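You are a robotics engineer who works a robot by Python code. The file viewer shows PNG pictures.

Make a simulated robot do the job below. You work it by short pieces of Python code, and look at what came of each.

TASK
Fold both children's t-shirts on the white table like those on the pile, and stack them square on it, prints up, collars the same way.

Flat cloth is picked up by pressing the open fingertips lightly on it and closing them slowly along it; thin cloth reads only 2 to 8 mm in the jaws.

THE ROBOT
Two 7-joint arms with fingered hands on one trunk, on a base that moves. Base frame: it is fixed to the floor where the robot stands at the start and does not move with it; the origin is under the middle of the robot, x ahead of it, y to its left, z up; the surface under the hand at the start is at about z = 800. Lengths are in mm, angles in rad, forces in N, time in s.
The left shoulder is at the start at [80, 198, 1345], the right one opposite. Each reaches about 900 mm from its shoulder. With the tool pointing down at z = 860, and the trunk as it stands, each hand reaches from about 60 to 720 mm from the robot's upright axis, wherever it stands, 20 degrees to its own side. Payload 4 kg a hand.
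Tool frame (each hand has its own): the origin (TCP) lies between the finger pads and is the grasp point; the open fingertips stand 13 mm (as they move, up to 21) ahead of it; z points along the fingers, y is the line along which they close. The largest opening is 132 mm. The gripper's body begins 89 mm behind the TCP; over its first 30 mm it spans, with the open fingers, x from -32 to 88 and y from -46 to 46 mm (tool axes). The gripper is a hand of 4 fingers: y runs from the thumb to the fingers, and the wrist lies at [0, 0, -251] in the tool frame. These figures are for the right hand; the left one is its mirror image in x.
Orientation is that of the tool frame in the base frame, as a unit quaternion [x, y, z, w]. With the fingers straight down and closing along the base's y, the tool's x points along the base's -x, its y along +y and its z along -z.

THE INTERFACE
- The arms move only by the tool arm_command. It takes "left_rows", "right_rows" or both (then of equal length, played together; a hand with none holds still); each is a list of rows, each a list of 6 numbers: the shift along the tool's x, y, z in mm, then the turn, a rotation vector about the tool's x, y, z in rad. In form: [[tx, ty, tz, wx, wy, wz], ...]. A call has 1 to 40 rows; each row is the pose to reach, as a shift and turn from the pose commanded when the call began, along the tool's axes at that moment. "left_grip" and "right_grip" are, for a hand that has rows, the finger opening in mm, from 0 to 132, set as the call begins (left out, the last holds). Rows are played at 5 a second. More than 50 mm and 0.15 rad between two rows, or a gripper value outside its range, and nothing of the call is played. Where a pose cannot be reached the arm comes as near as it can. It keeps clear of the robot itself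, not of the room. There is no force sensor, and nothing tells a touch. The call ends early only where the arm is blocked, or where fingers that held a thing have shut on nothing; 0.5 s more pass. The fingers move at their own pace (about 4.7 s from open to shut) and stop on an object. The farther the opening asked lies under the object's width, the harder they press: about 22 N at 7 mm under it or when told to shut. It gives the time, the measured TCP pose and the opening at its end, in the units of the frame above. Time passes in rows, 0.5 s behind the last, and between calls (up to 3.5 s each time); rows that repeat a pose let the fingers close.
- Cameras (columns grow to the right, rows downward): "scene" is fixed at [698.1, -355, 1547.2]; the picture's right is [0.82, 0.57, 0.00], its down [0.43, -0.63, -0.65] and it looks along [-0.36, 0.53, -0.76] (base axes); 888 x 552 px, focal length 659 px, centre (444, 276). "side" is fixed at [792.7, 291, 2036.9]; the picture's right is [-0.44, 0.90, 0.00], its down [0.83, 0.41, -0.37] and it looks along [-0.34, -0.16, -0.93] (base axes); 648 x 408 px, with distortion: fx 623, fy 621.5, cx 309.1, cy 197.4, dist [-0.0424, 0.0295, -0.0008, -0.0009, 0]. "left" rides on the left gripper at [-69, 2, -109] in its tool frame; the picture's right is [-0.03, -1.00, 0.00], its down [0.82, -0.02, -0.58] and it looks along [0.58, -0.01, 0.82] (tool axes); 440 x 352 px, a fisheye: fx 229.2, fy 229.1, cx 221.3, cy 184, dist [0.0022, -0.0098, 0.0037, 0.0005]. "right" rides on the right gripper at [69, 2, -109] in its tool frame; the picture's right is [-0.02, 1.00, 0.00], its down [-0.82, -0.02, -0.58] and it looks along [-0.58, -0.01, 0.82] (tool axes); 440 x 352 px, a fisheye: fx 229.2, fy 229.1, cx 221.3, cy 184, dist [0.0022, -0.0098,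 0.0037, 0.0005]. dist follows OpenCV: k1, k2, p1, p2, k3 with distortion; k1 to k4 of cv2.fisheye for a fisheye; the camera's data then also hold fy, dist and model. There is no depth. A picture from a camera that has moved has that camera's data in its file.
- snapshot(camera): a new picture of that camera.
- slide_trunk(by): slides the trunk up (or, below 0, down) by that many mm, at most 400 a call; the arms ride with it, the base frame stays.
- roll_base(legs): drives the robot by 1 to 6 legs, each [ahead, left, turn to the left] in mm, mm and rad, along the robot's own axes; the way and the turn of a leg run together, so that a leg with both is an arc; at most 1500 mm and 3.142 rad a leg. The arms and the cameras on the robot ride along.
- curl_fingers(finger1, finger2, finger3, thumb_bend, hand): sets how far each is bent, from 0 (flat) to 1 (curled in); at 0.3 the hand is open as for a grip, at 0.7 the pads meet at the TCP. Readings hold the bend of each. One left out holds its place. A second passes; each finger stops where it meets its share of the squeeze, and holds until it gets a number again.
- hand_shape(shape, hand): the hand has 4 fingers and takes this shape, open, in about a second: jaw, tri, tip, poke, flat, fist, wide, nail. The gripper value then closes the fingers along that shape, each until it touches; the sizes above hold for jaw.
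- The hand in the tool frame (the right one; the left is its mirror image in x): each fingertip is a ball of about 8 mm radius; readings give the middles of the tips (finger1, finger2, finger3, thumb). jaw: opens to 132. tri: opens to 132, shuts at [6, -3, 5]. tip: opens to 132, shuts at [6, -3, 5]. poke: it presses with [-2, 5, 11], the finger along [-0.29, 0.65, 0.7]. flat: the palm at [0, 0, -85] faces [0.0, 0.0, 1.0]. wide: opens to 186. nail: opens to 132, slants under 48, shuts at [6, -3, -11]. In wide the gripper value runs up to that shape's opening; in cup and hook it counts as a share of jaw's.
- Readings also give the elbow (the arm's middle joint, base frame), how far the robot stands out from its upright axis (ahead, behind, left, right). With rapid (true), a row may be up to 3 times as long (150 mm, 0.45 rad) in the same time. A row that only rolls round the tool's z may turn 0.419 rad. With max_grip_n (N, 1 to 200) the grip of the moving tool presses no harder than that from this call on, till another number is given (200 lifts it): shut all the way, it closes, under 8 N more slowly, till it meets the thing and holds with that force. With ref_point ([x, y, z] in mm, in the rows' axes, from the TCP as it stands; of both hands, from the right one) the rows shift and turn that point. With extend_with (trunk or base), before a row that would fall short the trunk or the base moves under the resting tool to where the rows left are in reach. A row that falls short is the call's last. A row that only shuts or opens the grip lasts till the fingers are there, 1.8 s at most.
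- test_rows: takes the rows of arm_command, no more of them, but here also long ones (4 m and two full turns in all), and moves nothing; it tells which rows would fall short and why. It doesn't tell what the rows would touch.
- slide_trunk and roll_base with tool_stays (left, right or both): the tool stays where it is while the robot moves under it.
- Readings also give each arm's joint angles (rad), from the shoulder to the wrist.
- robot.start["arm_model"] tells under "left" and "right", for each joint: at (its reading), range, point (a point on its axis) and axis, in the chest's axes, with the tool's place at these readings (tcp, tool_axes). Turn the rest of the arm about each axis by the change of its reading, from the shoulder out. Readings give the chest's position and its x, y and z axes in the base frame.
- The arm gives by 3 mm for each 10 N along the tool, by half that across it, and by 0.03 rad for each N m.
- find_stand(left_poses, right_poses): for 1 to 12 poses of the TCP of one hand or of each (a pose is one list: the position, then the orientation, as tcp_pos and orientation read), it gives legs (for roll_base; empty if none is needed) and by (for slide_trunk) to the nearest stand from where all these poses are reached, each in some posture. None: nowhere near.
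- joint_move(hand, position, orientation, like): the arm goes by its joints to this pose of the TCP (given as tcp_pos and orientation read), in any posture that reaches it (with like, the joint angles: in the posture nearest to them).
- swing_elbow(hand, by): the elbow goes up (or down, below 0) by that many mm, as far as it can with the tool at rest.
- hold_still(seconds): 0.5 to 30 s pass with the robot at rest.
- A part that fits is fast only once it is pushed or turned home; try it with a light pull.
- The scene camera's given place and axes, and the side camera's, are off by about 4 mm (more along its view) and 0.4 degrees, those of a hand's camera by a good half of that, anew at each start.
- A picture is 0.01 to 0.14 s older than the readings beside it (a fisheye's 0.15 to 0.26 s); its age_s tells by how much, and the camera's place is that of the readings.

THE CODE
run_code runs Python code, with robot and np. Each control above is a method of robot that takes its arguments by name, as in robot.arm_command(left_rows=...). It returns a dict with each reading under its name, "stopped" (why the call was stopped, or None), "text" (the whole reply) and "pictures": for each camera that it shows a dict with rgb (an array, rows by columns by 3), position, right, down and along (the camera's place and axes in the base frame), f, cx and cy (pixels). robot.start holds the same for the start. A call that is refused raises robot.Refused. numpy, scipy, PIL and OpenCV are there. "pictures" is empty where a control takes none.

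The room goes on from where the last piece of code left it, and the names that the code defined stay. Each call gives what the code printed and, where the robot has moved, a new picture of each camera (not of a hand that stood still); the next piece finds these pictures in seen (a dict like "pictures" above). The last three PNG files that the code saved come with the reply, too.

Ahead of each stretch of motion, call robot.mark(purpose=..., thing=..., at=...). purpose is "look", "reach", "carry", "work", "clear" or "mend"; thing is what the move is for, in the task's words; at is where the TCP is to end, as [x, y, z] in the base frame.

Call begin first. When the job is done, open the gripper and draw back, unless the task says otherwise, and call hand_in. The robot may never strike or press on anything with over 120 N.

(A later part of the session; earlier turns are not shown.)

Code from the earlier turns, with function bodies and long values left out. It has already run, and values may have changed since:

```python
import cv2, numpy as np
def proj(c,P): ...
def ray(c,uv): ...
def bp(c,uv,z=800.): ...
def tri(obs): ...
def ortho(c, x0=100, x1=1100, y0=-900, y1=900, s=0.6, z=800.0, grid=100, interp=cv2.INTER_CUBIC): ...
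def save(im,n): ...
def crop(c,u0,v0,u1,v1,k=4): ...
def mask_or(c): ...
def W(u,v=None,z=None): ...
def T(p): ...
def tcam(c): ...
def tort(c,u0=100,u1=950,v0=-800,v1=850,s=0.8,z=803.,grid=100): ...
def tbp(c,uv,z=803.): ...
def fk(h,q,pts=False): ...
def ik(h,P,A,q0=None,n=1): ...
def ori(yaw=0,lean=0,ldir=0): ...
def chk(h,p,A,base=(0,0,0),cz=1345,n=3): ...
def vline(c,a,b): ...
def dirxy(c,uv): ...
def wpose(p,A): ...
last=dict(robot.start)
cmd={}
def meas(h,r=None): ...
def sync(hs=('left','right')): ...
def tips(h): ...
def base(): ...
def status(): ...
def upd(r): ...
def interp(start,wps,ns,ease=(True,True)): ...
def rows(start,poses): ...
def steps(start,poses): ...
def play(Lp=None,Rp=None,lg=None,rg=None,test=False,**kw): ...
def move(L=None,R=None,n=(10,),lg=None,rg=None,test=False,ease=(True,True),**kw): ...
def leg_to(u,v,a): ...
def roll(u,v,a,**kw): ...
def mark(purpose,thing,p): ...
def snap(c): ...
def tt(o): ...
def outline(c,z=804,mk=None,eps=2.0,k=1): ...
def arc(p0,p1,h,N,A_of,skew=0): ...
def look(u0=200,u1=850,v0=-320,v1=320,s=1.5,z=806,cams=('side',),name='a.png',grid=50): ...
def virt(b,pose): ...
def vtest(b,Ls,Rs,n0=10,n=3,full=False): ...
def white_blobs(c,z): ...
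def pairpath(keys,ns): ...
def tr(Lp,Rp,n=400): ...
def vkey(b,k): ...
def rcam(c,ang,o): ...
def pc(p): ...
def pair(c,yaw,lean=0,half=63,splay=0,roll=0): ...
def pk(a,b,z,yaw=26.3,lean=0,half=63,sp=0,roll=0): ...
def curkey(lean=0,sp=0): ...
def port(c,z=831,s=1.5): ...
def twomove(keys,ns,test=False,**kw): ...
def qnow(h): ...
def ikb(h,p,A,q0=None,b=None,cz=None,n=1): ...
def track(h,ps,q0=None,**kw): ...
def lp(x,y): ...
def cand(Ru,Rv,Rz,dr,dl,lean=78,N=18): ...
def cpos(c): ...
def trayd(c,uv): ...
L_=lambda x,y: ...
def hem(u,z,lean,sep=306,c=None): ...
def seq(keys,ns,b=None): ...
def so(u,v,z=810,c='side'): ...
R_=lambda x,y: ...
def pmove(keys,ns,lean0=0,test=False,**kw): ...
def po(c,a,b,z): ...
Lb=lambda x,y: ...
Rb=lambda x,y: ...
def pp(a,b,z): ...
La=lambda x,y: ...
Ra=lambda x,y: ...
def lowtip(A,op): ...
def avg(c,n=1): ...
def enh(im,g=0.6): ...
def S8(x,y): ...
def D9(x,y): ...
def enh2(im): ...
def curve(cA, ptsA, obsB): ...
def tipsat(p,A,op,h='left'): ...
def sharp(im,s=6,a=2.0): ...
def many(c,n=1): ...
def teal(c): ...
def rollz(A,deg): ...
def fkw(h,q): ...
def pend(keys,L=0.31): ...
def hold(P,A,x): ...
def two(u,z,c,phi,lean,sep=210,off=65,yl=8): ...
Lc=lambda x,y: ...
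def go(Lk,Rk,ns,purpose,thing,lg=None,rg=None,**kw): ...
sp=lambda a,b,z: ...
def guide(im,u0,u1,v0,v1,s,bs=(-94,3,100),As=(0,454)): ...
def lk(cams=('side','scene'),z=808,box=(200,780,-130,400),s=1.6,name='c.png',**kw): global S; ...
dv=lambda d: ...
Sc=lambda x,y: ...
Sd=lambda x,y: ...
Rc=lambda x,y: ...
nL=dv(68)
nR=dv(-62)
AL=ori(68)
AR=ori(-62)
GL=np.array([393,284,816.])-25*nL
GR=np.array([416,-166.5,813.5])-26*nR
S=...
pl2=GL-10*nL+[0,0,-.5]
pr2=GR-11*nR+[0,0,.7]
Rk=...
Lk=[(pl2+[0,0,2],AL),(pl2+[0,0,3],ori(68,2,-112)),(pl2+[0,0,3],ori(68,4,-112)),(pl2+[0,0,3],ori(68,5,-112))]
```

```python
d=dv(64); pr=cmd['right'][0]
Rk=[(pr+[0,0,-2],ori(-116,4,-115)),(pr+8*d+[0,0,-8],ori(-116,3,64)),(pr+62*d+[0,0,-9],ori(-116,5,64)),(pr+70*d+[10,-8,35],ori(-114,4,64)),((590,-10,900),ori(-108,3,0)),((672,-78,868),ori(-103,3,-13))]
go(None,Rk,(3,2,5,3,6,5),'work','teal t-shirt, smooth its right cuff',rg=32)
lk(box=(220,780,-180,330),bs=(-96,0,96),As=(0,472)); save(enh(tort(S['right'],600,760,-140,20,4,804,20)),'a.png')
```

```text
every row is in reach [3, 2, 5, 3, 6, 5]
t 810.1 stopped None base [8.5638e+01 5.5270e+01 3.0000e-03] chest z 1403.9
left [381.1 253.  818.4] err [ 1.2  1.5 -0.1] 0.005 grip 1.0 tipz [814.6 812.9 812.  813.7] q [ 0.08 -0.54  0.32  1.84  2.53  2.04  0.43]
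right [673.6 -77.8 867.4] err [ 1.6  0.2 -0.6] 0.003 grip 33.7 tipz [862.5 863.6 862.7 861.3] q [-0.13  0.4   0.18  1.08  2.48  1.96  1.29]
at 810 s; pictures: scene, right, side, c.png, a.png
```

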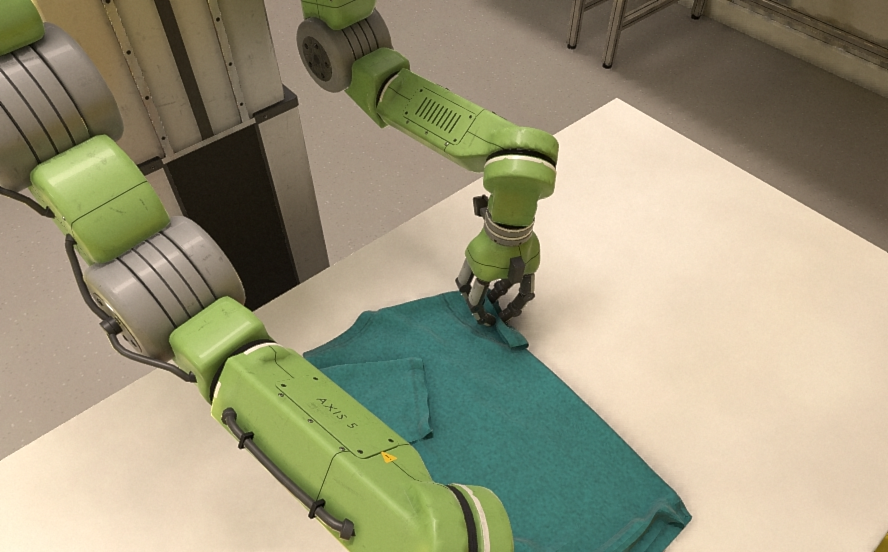

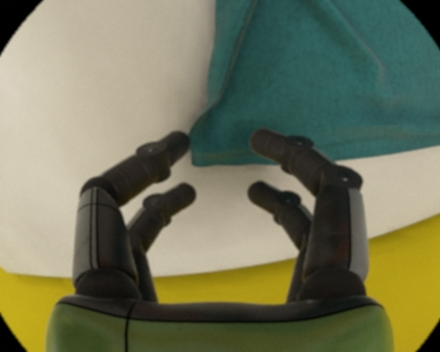

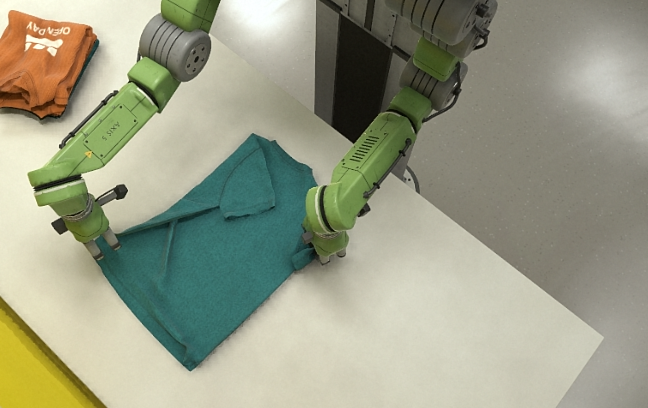

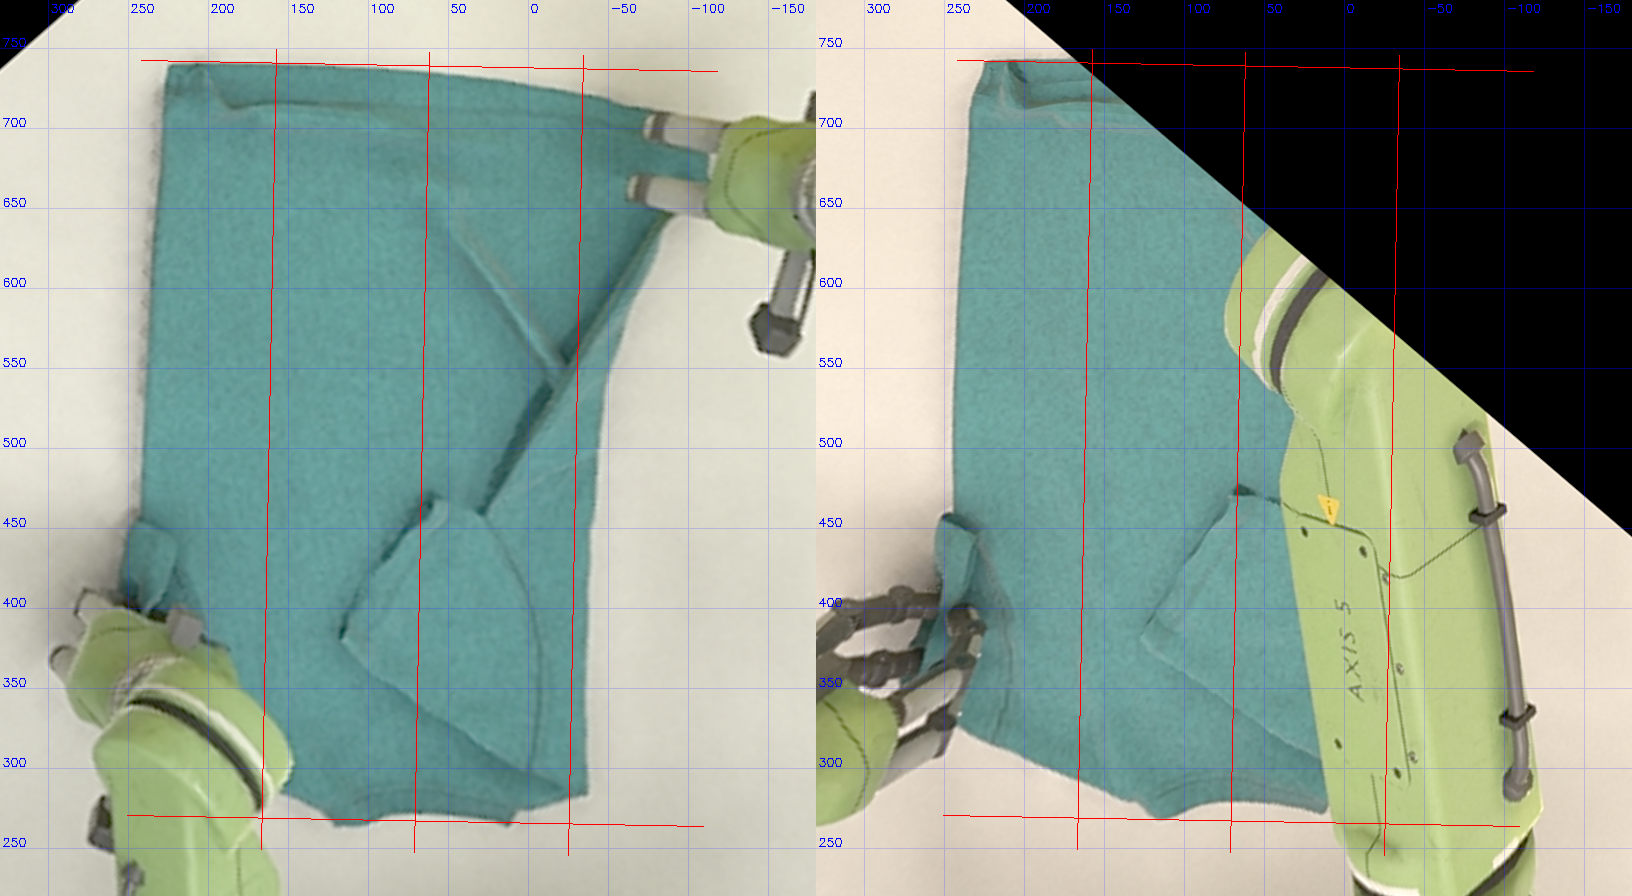

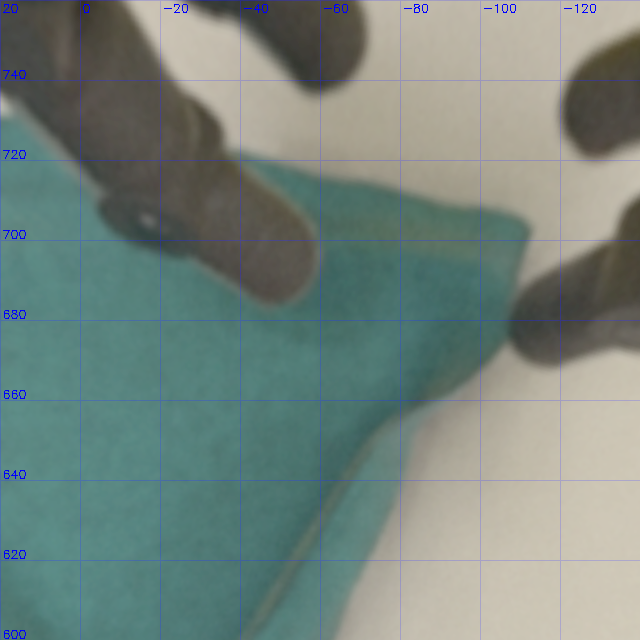

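```python
status()
lk(box=(220,780,-180,330),bs=(-96,0,96),As=(0,472))
```

```text
t 810.1 stopped None base [8.5638e+01 5.5270e+01 3.0000e-03] chest z 1403.9
left [381.1 253.  818.4] err [ 1.2  1.5 -0.1] 0.005 grip 1.0 tipz [814.6 812.9 812.  813.7] q [ 0.08 -0.54  0.32  1.84  2.53  2.04  0.43]
right [673.6 -77.8 867.4] err [ 1.6  0.2 -0.6] 0.003 grip 33.7 tipz [862.5 863.6 862.7 861.3] q [-0.13  0.4   0.18  1.08  2.48  1.96  1.29]
at 810 s; pictures: c.png
```

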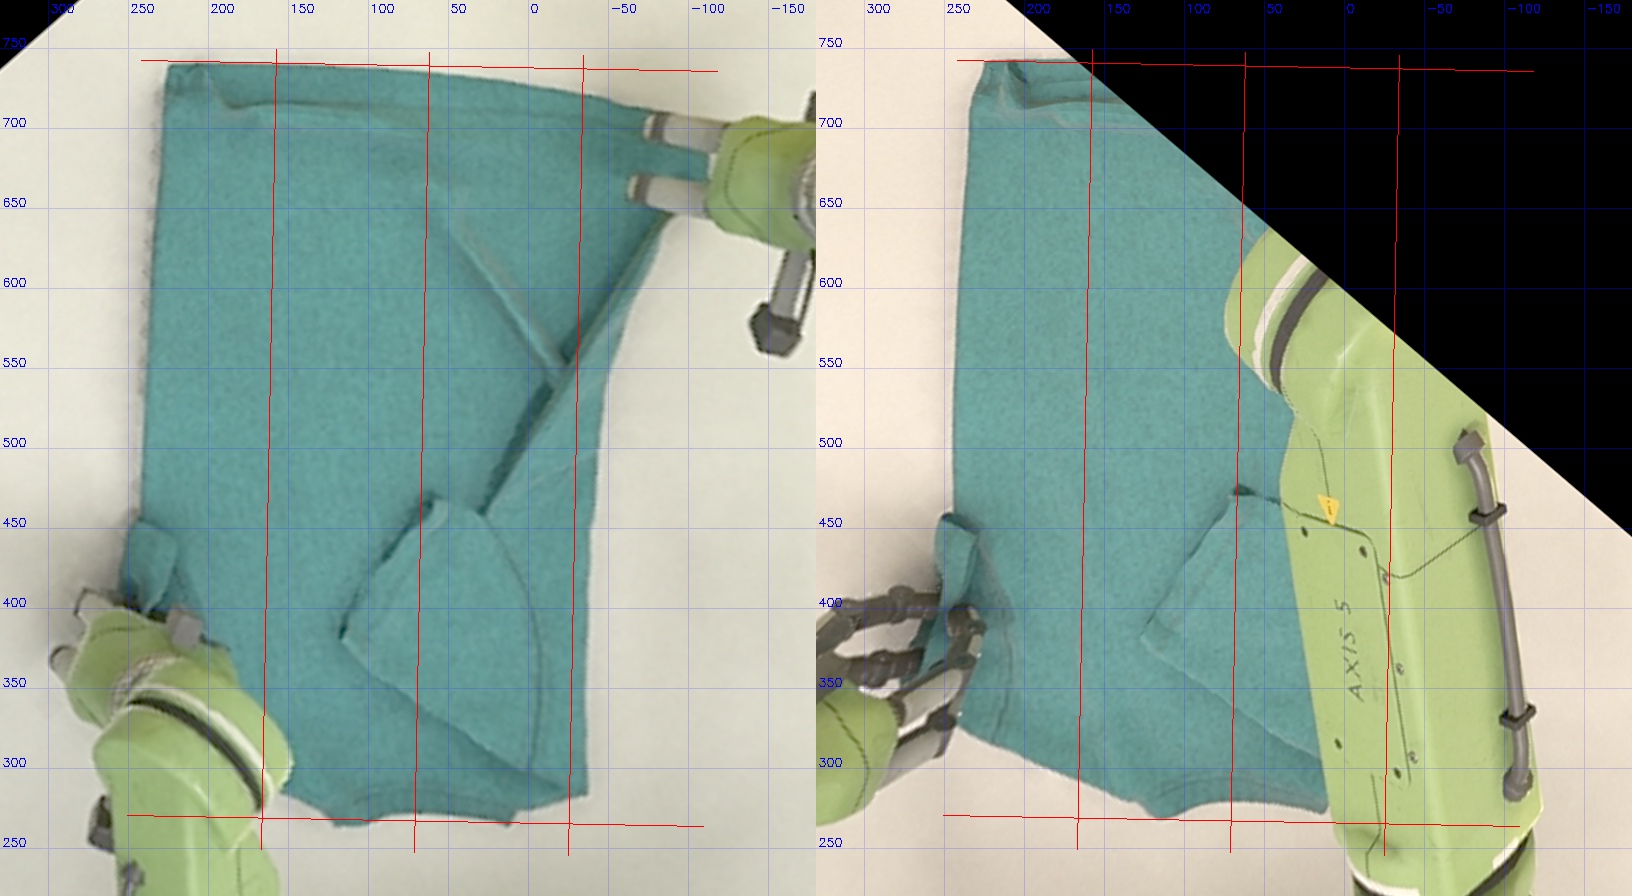

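```python
import linecache
ks=sorted([k for k in linecache.cache if 'code' in k and k.strip('<>').replace('code','').isdigit()],key=lambda k:int(k.strip('<>').replace('code','')))
print(ks[-5:])
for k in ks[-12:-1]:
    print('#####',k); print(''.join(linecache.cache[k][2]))
save(np.hstack([cv2.resize(enh(S['right']['rgb']),None,fx=2,fy=2),cv2.resize(enh(S['left']['rgb']),None,fx=2,fy=2)]),'a.png')
save(enh(tort(S['right'],560,780,-200,40,3.5,806,20)),'b.png')
```

```text
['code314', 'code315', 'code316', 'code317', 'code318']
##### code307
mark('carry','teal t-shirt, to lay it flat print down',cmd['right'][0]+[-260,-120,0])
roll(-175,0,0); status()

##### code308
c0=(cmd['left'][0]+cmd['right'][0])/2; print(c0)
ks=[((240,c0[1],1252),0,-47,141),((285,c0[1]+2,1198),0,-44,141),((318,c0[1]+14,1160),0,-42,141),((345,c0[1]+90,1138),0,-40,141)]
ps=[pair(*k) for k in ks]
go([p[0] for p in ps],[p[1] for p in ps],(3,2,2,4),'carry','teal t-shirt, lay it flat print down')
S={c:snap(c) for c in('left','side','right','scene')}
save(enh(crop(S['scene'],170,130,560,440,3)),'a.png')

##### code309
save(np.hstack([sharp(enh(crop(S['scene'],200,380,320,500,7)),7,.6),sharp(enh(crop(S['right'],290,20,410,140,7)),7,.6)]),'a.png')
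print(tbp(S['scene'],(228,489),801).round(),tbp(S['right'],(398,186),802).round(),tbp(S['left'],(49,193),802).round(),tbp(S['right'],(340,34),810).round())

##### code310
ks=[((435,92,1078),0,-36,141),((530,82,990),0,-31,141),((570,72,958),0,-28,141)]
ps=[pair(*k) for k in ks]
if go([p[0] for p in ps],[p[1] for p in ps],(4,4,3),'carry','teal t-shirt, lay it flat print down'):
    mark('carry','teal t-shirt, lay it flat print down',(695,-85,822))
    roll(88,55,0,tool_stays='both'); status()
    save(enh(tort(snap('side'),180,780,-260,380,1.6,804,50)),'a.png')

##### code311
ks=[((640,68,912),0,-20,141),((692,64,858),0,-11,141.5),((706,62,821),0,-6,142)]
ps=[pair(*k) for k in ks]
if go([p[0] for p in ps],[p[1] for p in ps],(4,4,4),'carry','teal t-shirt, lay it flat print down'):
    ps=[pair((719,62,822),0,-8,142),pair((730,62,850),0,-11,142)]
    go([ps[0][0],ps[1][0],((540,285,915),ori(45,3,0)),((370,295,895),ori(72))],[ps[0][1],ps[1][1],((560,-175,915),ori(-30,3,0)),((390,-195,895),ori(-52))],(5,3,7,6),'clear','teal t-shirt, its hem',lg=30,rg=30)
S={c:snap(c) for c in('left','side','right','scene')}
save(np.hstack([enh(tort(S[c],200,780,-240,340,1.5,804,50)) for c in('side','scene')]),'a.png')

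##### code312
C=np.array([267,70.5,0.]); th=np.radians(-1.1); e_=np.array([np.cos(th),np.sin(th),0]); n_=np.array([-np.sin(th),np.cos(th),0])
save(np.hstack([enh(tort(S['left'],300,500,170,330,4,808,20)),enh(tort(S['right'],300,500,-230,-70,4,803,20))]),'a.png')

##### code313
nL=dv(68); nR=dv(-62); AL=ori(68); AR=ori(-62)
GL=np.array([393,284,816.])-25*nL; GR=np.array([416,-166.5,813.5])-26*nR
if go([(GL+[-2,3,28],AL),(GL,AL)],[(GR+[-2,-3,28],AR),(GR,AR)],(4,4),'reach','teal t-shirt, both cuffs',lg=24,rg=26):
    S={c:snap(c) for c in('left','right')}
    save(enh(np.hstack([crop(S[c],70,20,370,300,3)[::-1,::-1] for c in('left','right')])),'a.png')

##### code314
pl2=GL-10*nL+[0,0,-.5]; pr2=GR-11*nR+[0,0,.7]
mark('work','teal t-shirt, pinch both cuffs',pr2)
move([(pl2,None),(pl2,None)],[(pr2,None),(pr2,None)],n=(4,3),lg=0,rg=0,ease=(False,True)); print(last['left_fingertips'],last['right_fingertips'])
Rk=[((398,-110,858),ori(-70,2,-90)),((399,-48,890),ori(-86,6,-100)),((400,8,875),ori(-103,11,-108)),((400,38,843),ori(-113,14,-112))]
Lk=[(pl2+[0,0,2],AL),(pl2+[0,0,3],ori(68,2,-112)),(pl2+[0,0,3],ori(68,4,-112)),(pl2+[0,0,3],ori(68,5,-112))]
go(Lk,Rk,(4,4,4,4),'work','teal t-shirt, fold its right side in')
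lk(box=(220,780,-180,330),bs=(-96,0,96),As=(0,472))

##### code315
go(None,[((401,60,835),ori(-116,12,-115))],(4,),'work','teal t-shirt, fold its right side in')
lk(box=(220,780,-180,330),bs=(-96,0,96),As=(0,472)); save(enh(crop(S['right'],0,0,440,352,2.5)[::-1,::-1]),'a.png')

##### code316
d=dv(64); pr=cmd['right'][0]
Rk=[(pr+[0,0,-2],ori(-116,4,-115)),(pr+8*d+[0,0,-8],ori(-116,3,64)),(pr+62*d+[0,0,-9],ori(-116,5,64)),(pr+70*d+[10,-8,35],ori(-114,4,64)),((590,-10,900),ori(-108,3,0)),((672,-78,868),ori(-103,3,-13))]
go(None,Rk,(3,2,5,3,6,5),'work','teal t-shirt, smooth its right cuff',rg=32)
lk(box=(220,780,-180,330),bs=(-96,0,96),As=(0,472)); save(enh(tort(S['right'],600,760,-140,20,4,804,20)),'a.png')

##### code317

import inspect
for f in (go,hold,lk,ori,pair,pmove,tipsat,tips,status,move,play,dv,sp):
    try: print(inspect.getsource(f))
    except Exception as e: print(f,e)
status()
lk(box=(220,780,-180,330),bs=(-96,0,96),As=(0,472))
at 810 s; pictures: a.png, b.png
```

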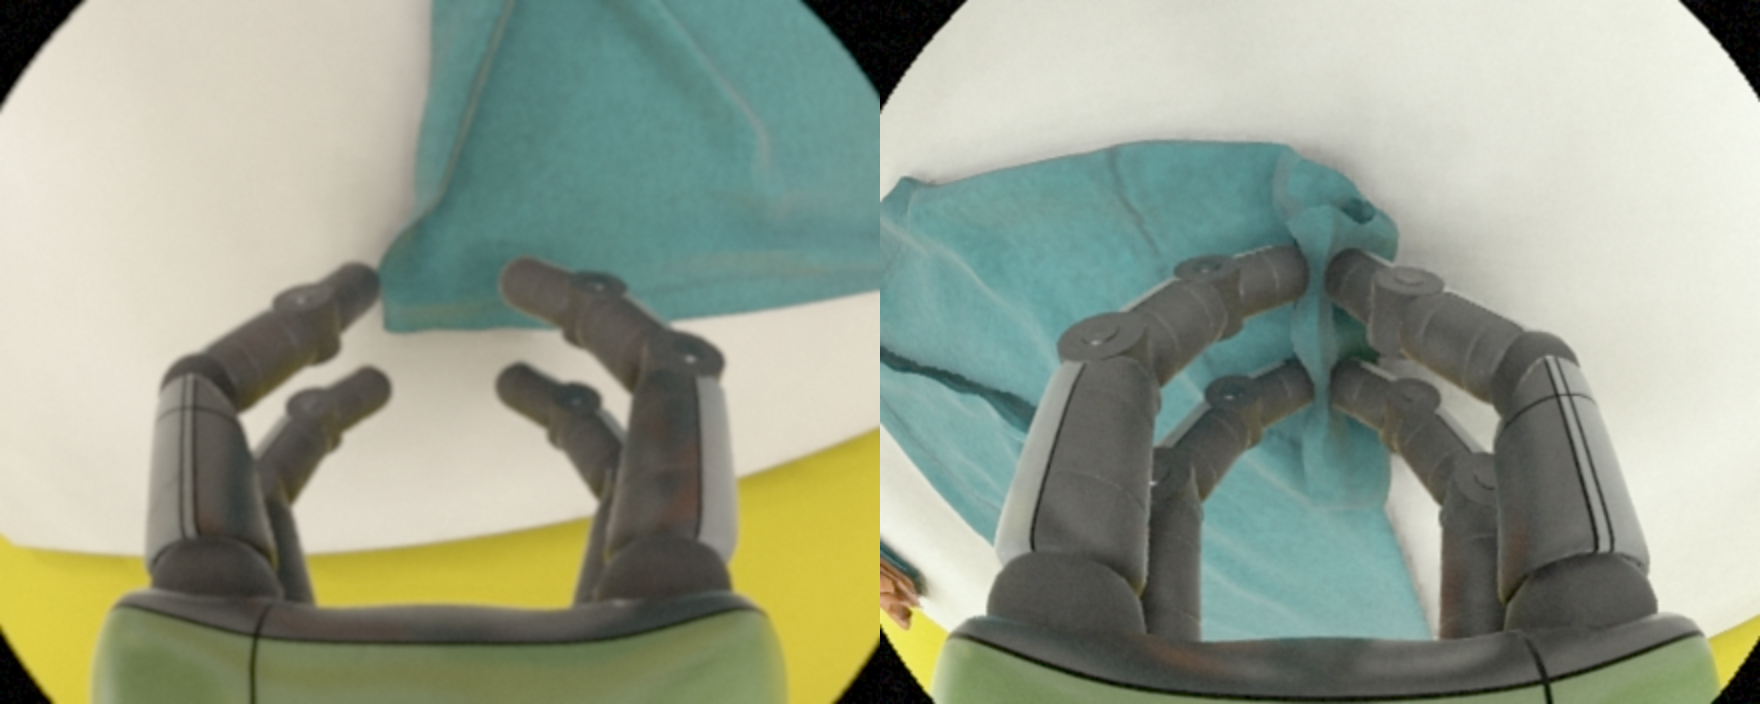

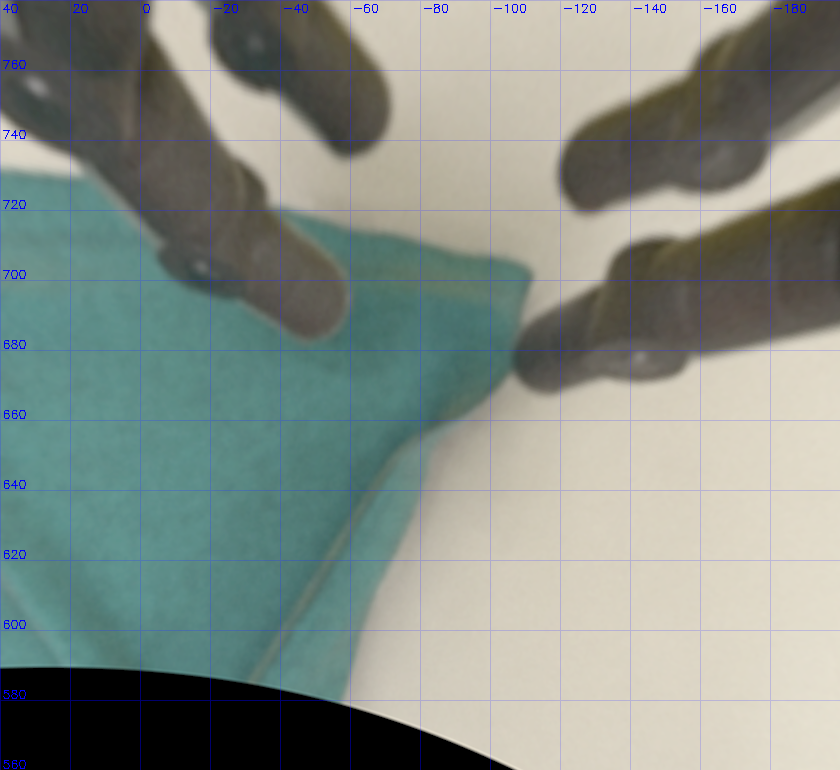

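```python
AR=ori(-105,0,0); nR=dv(-105)
GR=np.array([680.5,-80.5,813.5])
if go(None,[(GR+[-2,0,22],AR),(GR,AR)],(3,4),'reach','teal t-shirt, its right hem corner',rg=25):
    S={c:snap(c) for c in('right',)}
    im1=crop(S['right'],70,20,370,300,3)[::-1,::-1]
    print(tips('right').round(1))
    save(enh(im1),'a.png')
```

```text
every row is in reach [3, 4]
t 811.7 stopped None base [8.5638e+01 5.5270e+01 3.0000e-03] chest z 1404.0
left [380.7 253.  818.5] err [0.8 1.5 0. ] 0.005 grip 1.0 tipz [814.7 813.  812.1 813.8] q [ 0.08 -0.54  0.32  1.84  2.53  2.04  0.43]
right [682.3 -79.7 815.1] err [1.8 0.8 1.6] 0.002 grip 24.8 tipz [809.8 810.4 810.1 810.1] q [-0.12  0.59  0.02  0.82  2.62  1.71  1.43]
[[ 669.8  -55.5  809.8]
 [ 704.4  -64.9  810.4]
 [ 695.  -103.8  810.1]
 [ 659.8  -94.2  810.1]]
at 812 s; pictures: scene, right, side, a.png
```

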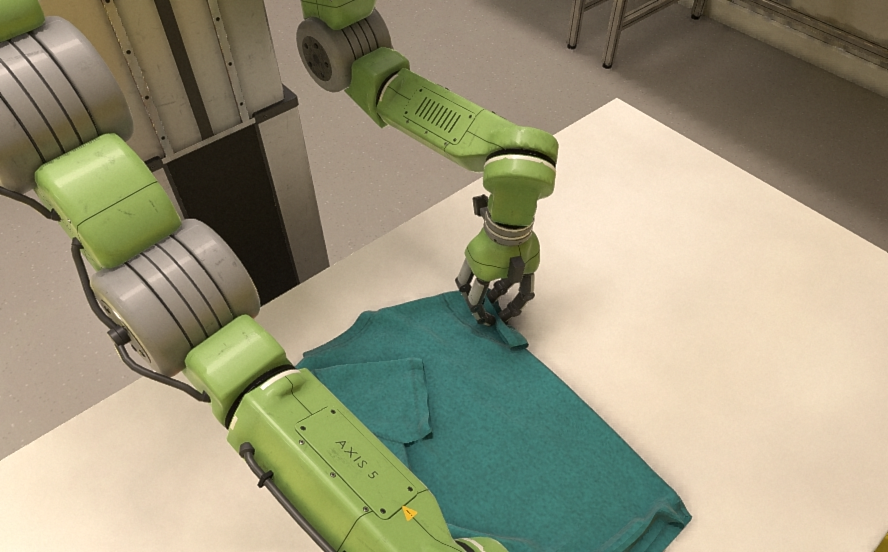

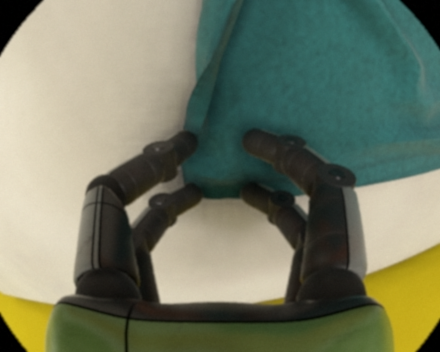

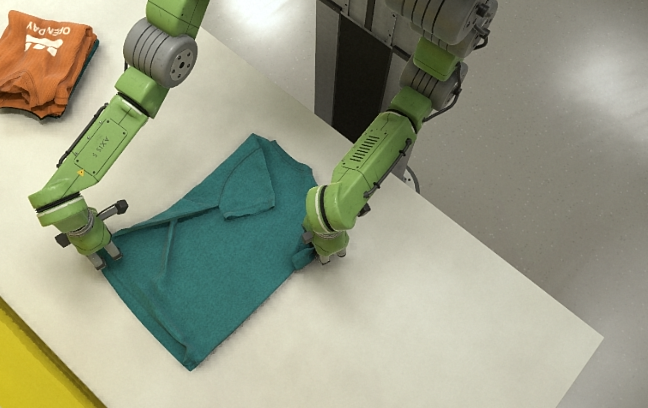

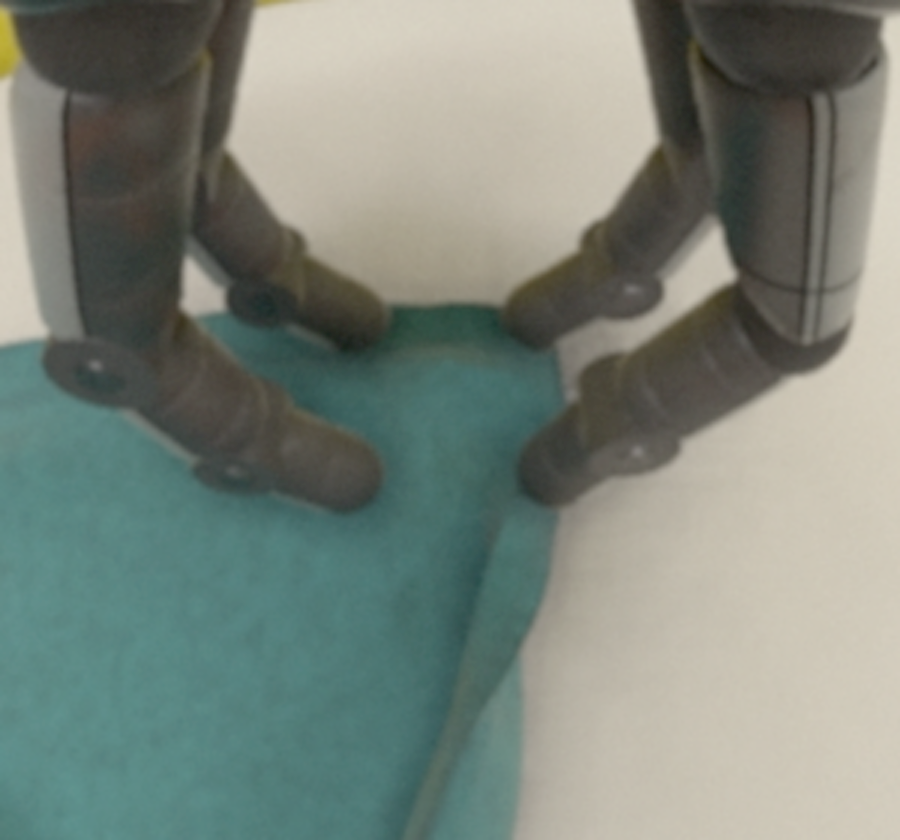

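```python
pr2=GR-11*nR+[0,0,.7]
mark('work','teal t-shirt, pinch its right hem corner',pr2)
move(None,[(pr2,None),(pr2,None)],n=(4,3),rg=0,ease=(False,True)); print(last['right_fingertips']); status()
S={c:snap(c) for c in('right',)}
save(enh(crop(S['right'],70,20,370,300,3)[::-1,::-1]),'a.png')
```

```text
[[18.2, 10.1, 6.1], [-18.0, 6.5, 5.6], [-17.8, -9.7, 7.3], [17.8, -5.6, 5.7]]
t 813.6 stopped None base [8.5638e+01 5.5270e+01 3.0000e-03] chest z 1403.9
left [380.9 253.2 818.4] err [ 1.   1.6 -0.1] 0.005 grip 1.0 tipz [814.6 812.9 812.  813.7] q [ 0.08 -0.54  0.32  1.84  2.53  2.04  0.43]
right [686.3 -69.1 816.5] err [2.9 0.8 2.3] 0.006 grip 0.0 tipz [810.3 811.  809.3 810.7] q [-0.14  0.62  0.    0.79  2.63  1.69  1.46]
at 814 s; pictures: scene, right, side, a.png
```

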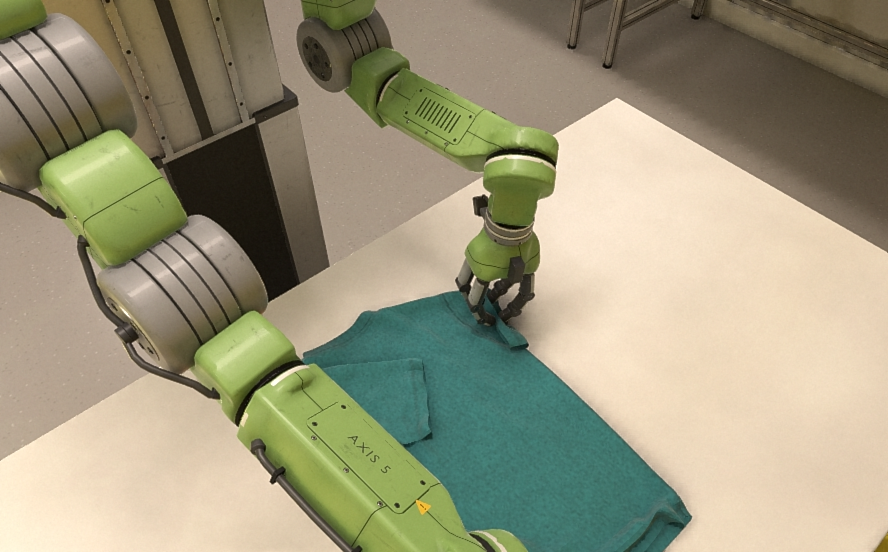

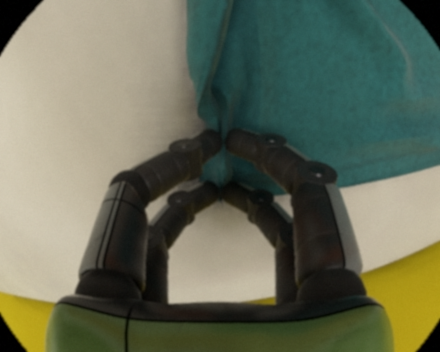

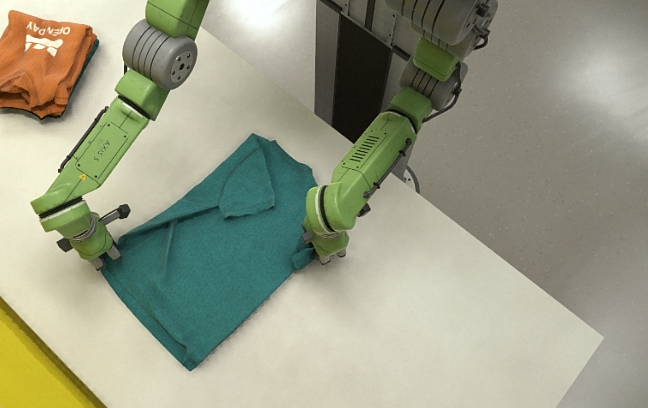

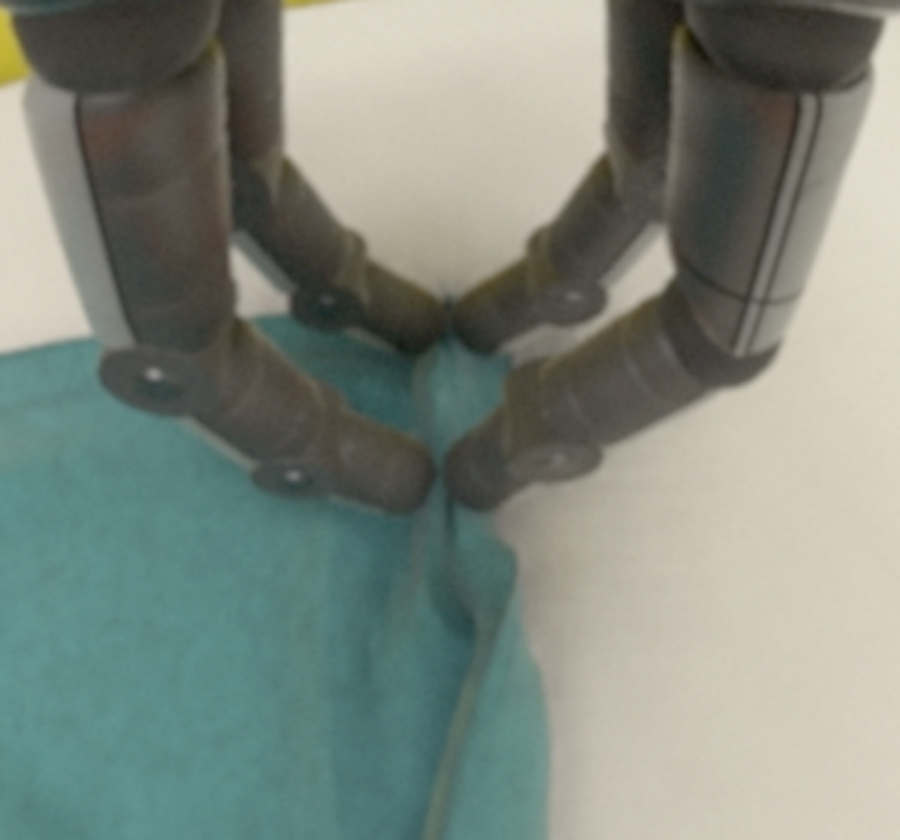

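```python
Rk=[((698,-72,823),ori(-98,3,0)),((708,-58,838),ori(-94,6,-40)),((709,-34,844),ori(-92,11,-62)),((709,-15,836),ori(-91,16,-72))]
go(None,Rk,(3,3,3,3),'work','teal t-shirt, fold its right hem side in')
lk(box=(220,780,-180,330),bs=(-96,0,96),As=(0,472)); save(enh(crop(S['right'],0,0,440,352,2.5)[::-1,::-1]),'a.png')
print(last['right_fingertips'])
```

```text
every row is in reach [3, 3, 3, 3]
t 817.1 stopped None base [8.5638e+01 5.5270e+01 3.0000e-03] chest z 1403.9
left [381.1 253.2 818.4] err [ 1.2  1.7 -0.1] 0.005 grip 1.0 tipz [814.6 812.9 812.  813.7] q [ 0.08 -0.54  0.32  1.85  2.53  2.04  0.43]
right [709.9 -14.7 835.6] err [ 0.9  0.3 -0.4] 0.001 grip 0.0 tipz [825.5 830.1 832.7 830. ] q [-0.35  0.85 -0.09  0.54  2.39  1.57  1.56]
[[18.2, 10.1, 6.1], [-18.0, 6.5, 5.6], [-17.8, -9.7, 7.3], [17.8, -5.6, 5.7]]
at 817 s; pictures: scene, right, side, c.png, a.png
```

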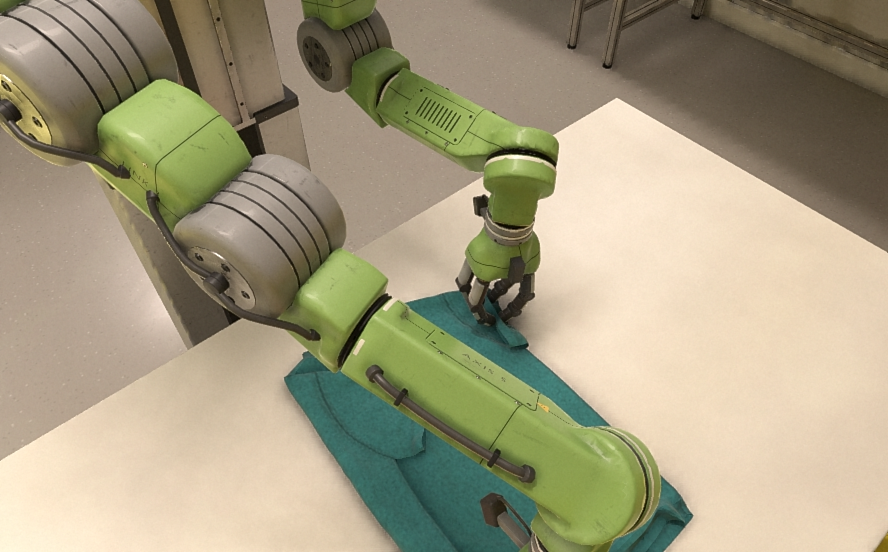

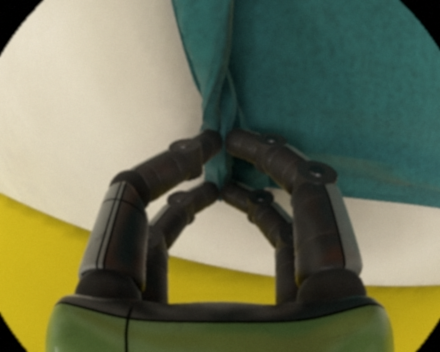

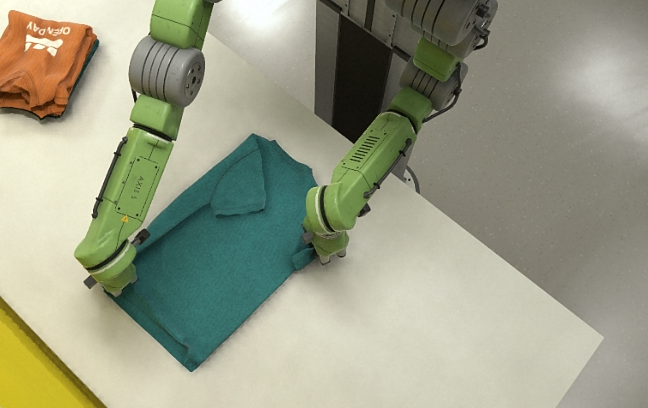

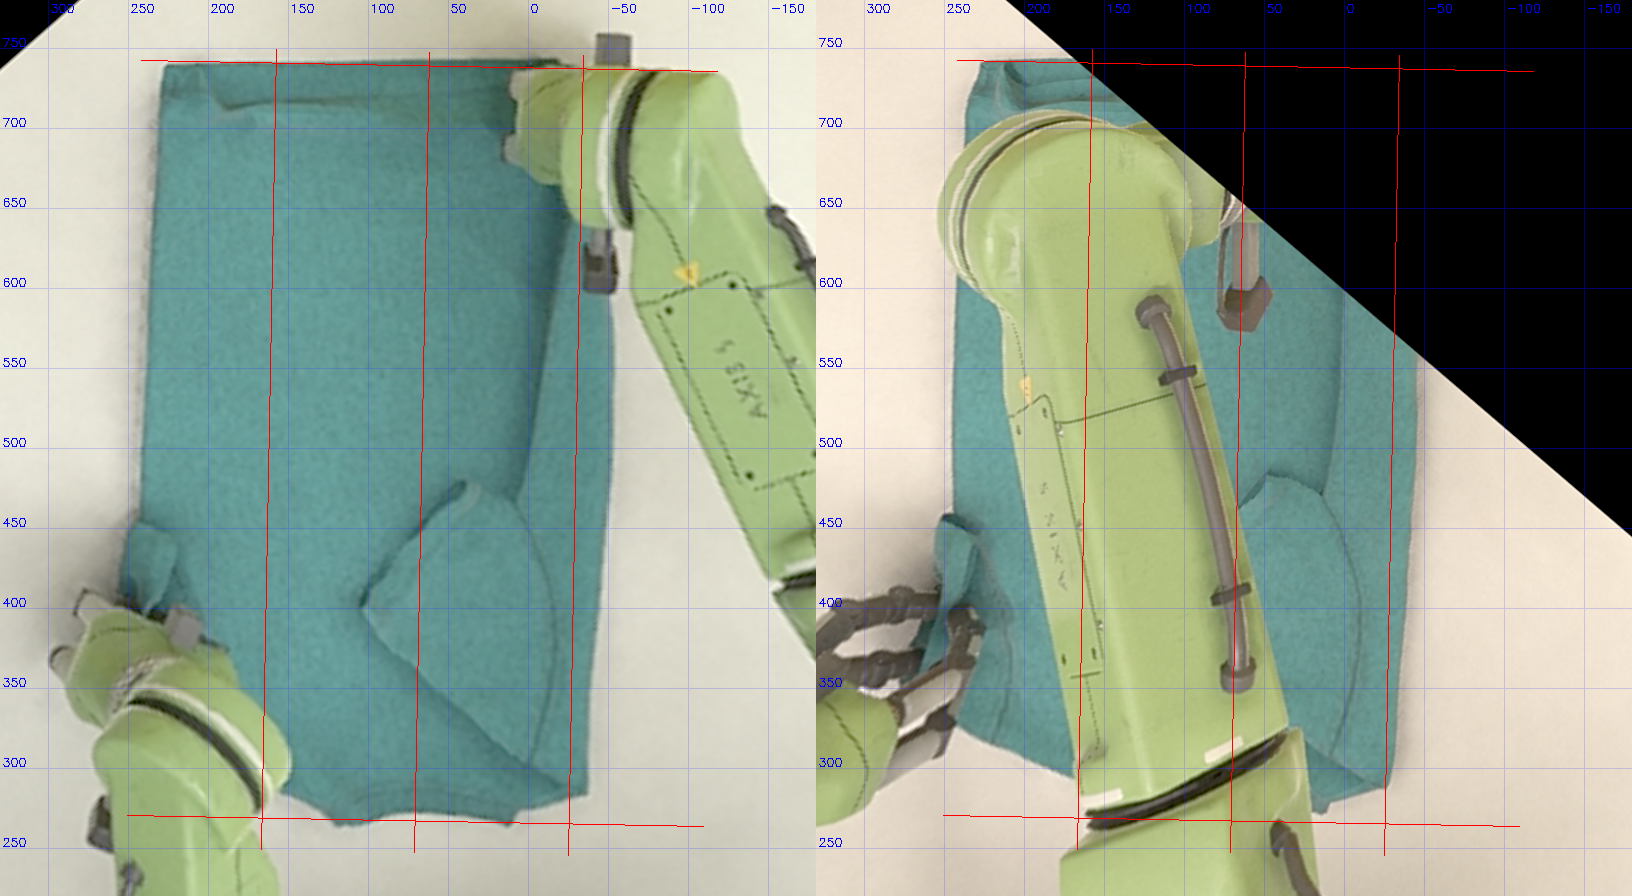

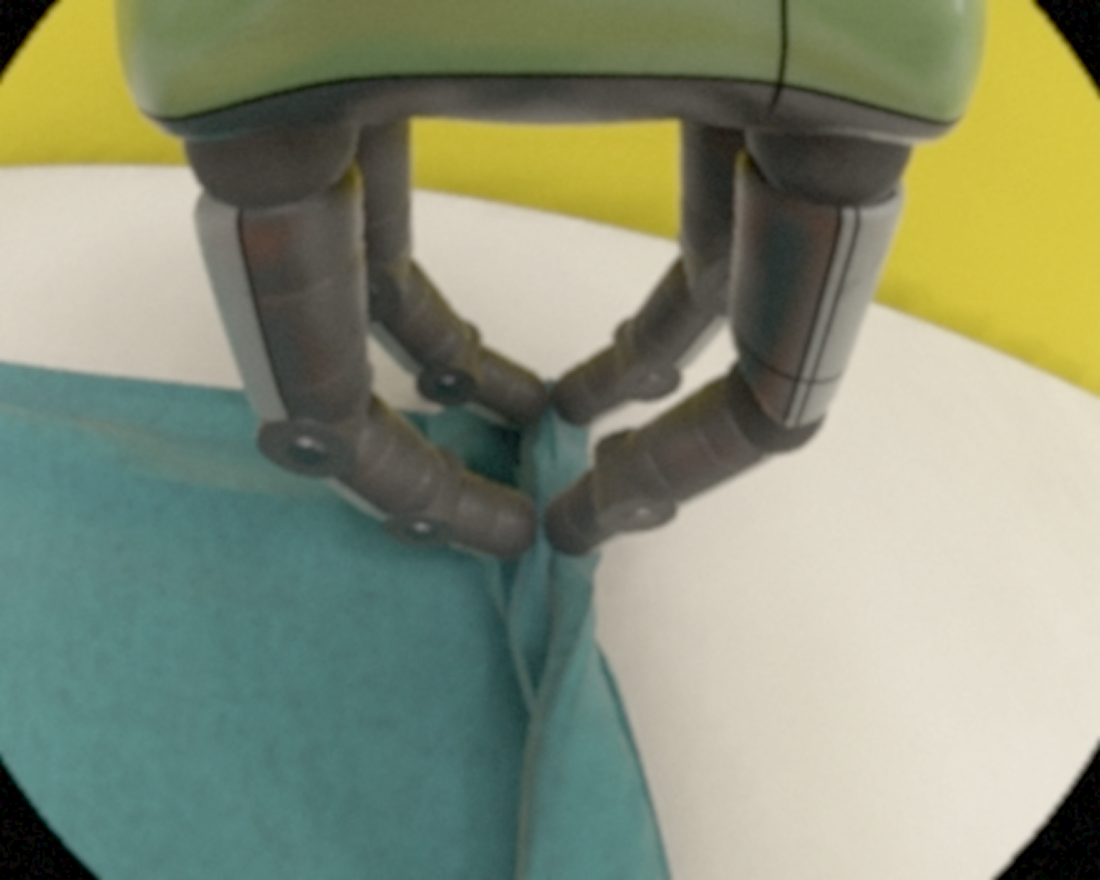

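```python
save(guide(enh(tort(S['right'],560,780,-120,120,4,804,20)),560,780,-120,120,4,bs=(-96,0,96),As=(0,472)),'b.png')
save(sharp(enh(crop(S['right'],170,60,290,230,6)),6,.6)[::-1,::-1],'a.png')
save(sharp(enh(crop(S['side'],70,200,200,330,7)),7,.6),'c.png')
```

```text
at 817 s; pictures: b.png, a.png, c.png
```

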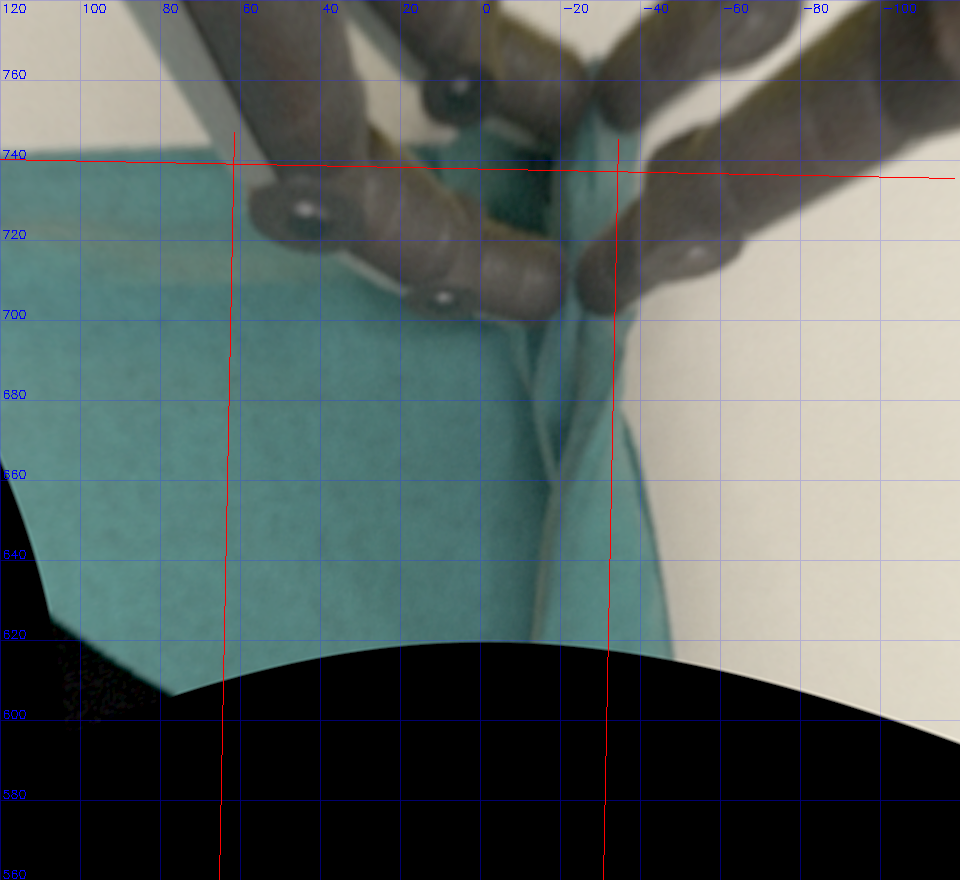

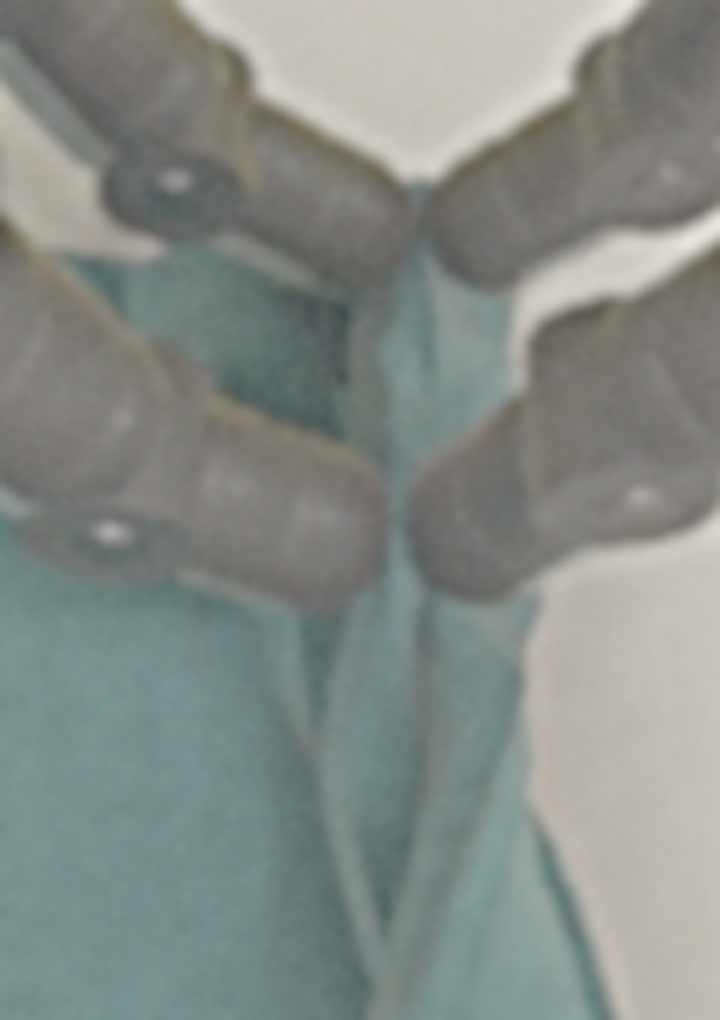

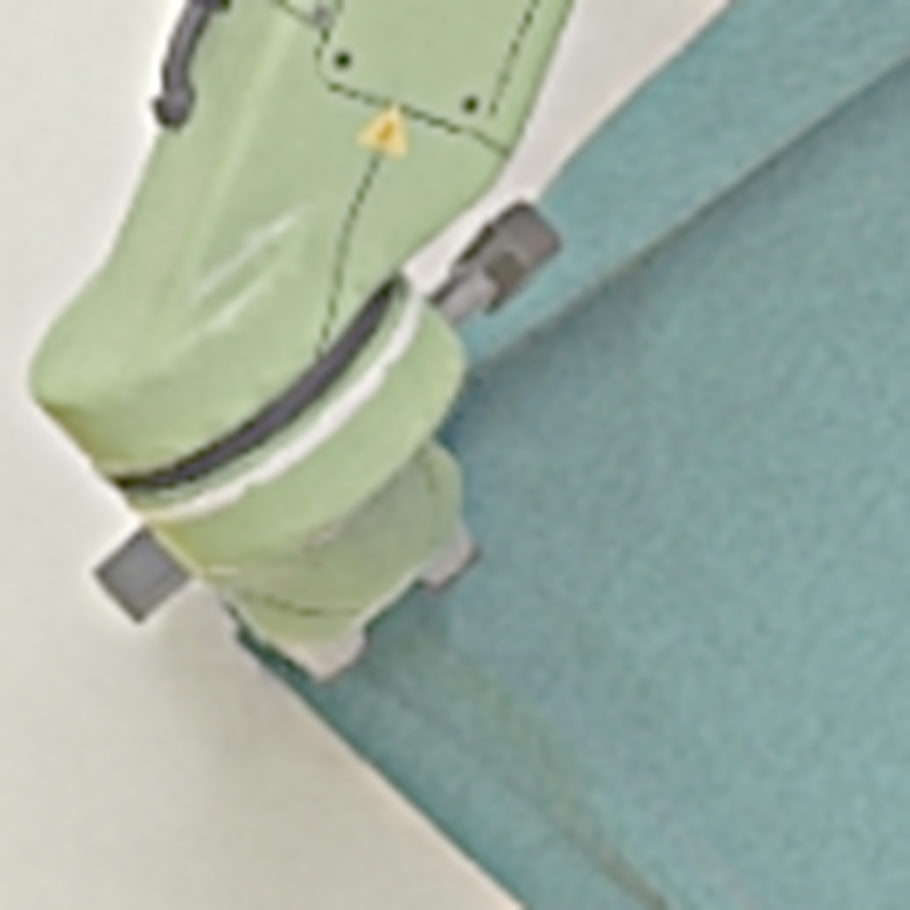

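```python
go(None,[((709,-9,829),ori(-91,10,-60))],(3,),'work','teal t-shirt, fold its right hem side in')
Rk=[((708,-5,828),ori(-91,5,-20)),((707,4,824.5),ori(-91,5,40)),((706,56,824),ori(-91,6,55)),((696,62,870),ori(-92,5,20)),((640,20,900),ori(-96,3,0))]
go(None,Rk,(3,2,5,3,3),'work','teal t-shirt, smooth its right hem corner',rg=32)
lk(box=(220,780,-180,330),bs=(-96,0,96),As=(0,472)); save(guide(enh(tort(S['right'],520,780,-120,140,3.5,806,20)),520,780,-120,140,3.5,bs=(-96,0,96),As=(0,472)),'b.png')
```

```text
every row is in reach [3]
t 818.2 stopped None base [8.5638e+01 5.5270e+01 3.0000e-03] chest z 1403.9
left [381.  253.1 818.4] err [ 1.1  1.5 -0.1] 0.005 grip 1.0 tipz [814.6 812.9 812.  813.7] q [ 0.08 -0.54  0.32  1.84  2.53  2.04  0.43]
right [709.8  -9.4 829.3] err [ 0.8 -0.4  0.3] 0.004 grip 0.0 tipz [820.2 824.4 825.1 823. ] q [-0.31  0.77 -0.06  0.63  2.51  1.56  1.48]
every row is in reach [3, 2, 5, 3, 3]
t 822.1 stopped None base [8.5638e+01 5.5270e+01 3.0000e-03] chest z 1403.9
left [381.2 253.2 818.3] err [ 1.3  1.7 -0.2] 0.005 grip 1.0 tipz [814.5 812.8 811.9 813.6] q [ 0.08 -0.54  0.32  1.84  2.53  2.04  0.43]
right [641.4  20.2 900.5] err [1.4 0.2 0.5] 0.006 grip 33.7 tipz [893.8 896.3 896.1 894.6] q [-0.34  0.31  0.3   1.16  2.39  2.13  1.27]
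at 822 s; pictures: scene, right, side, c.png, b.png
```

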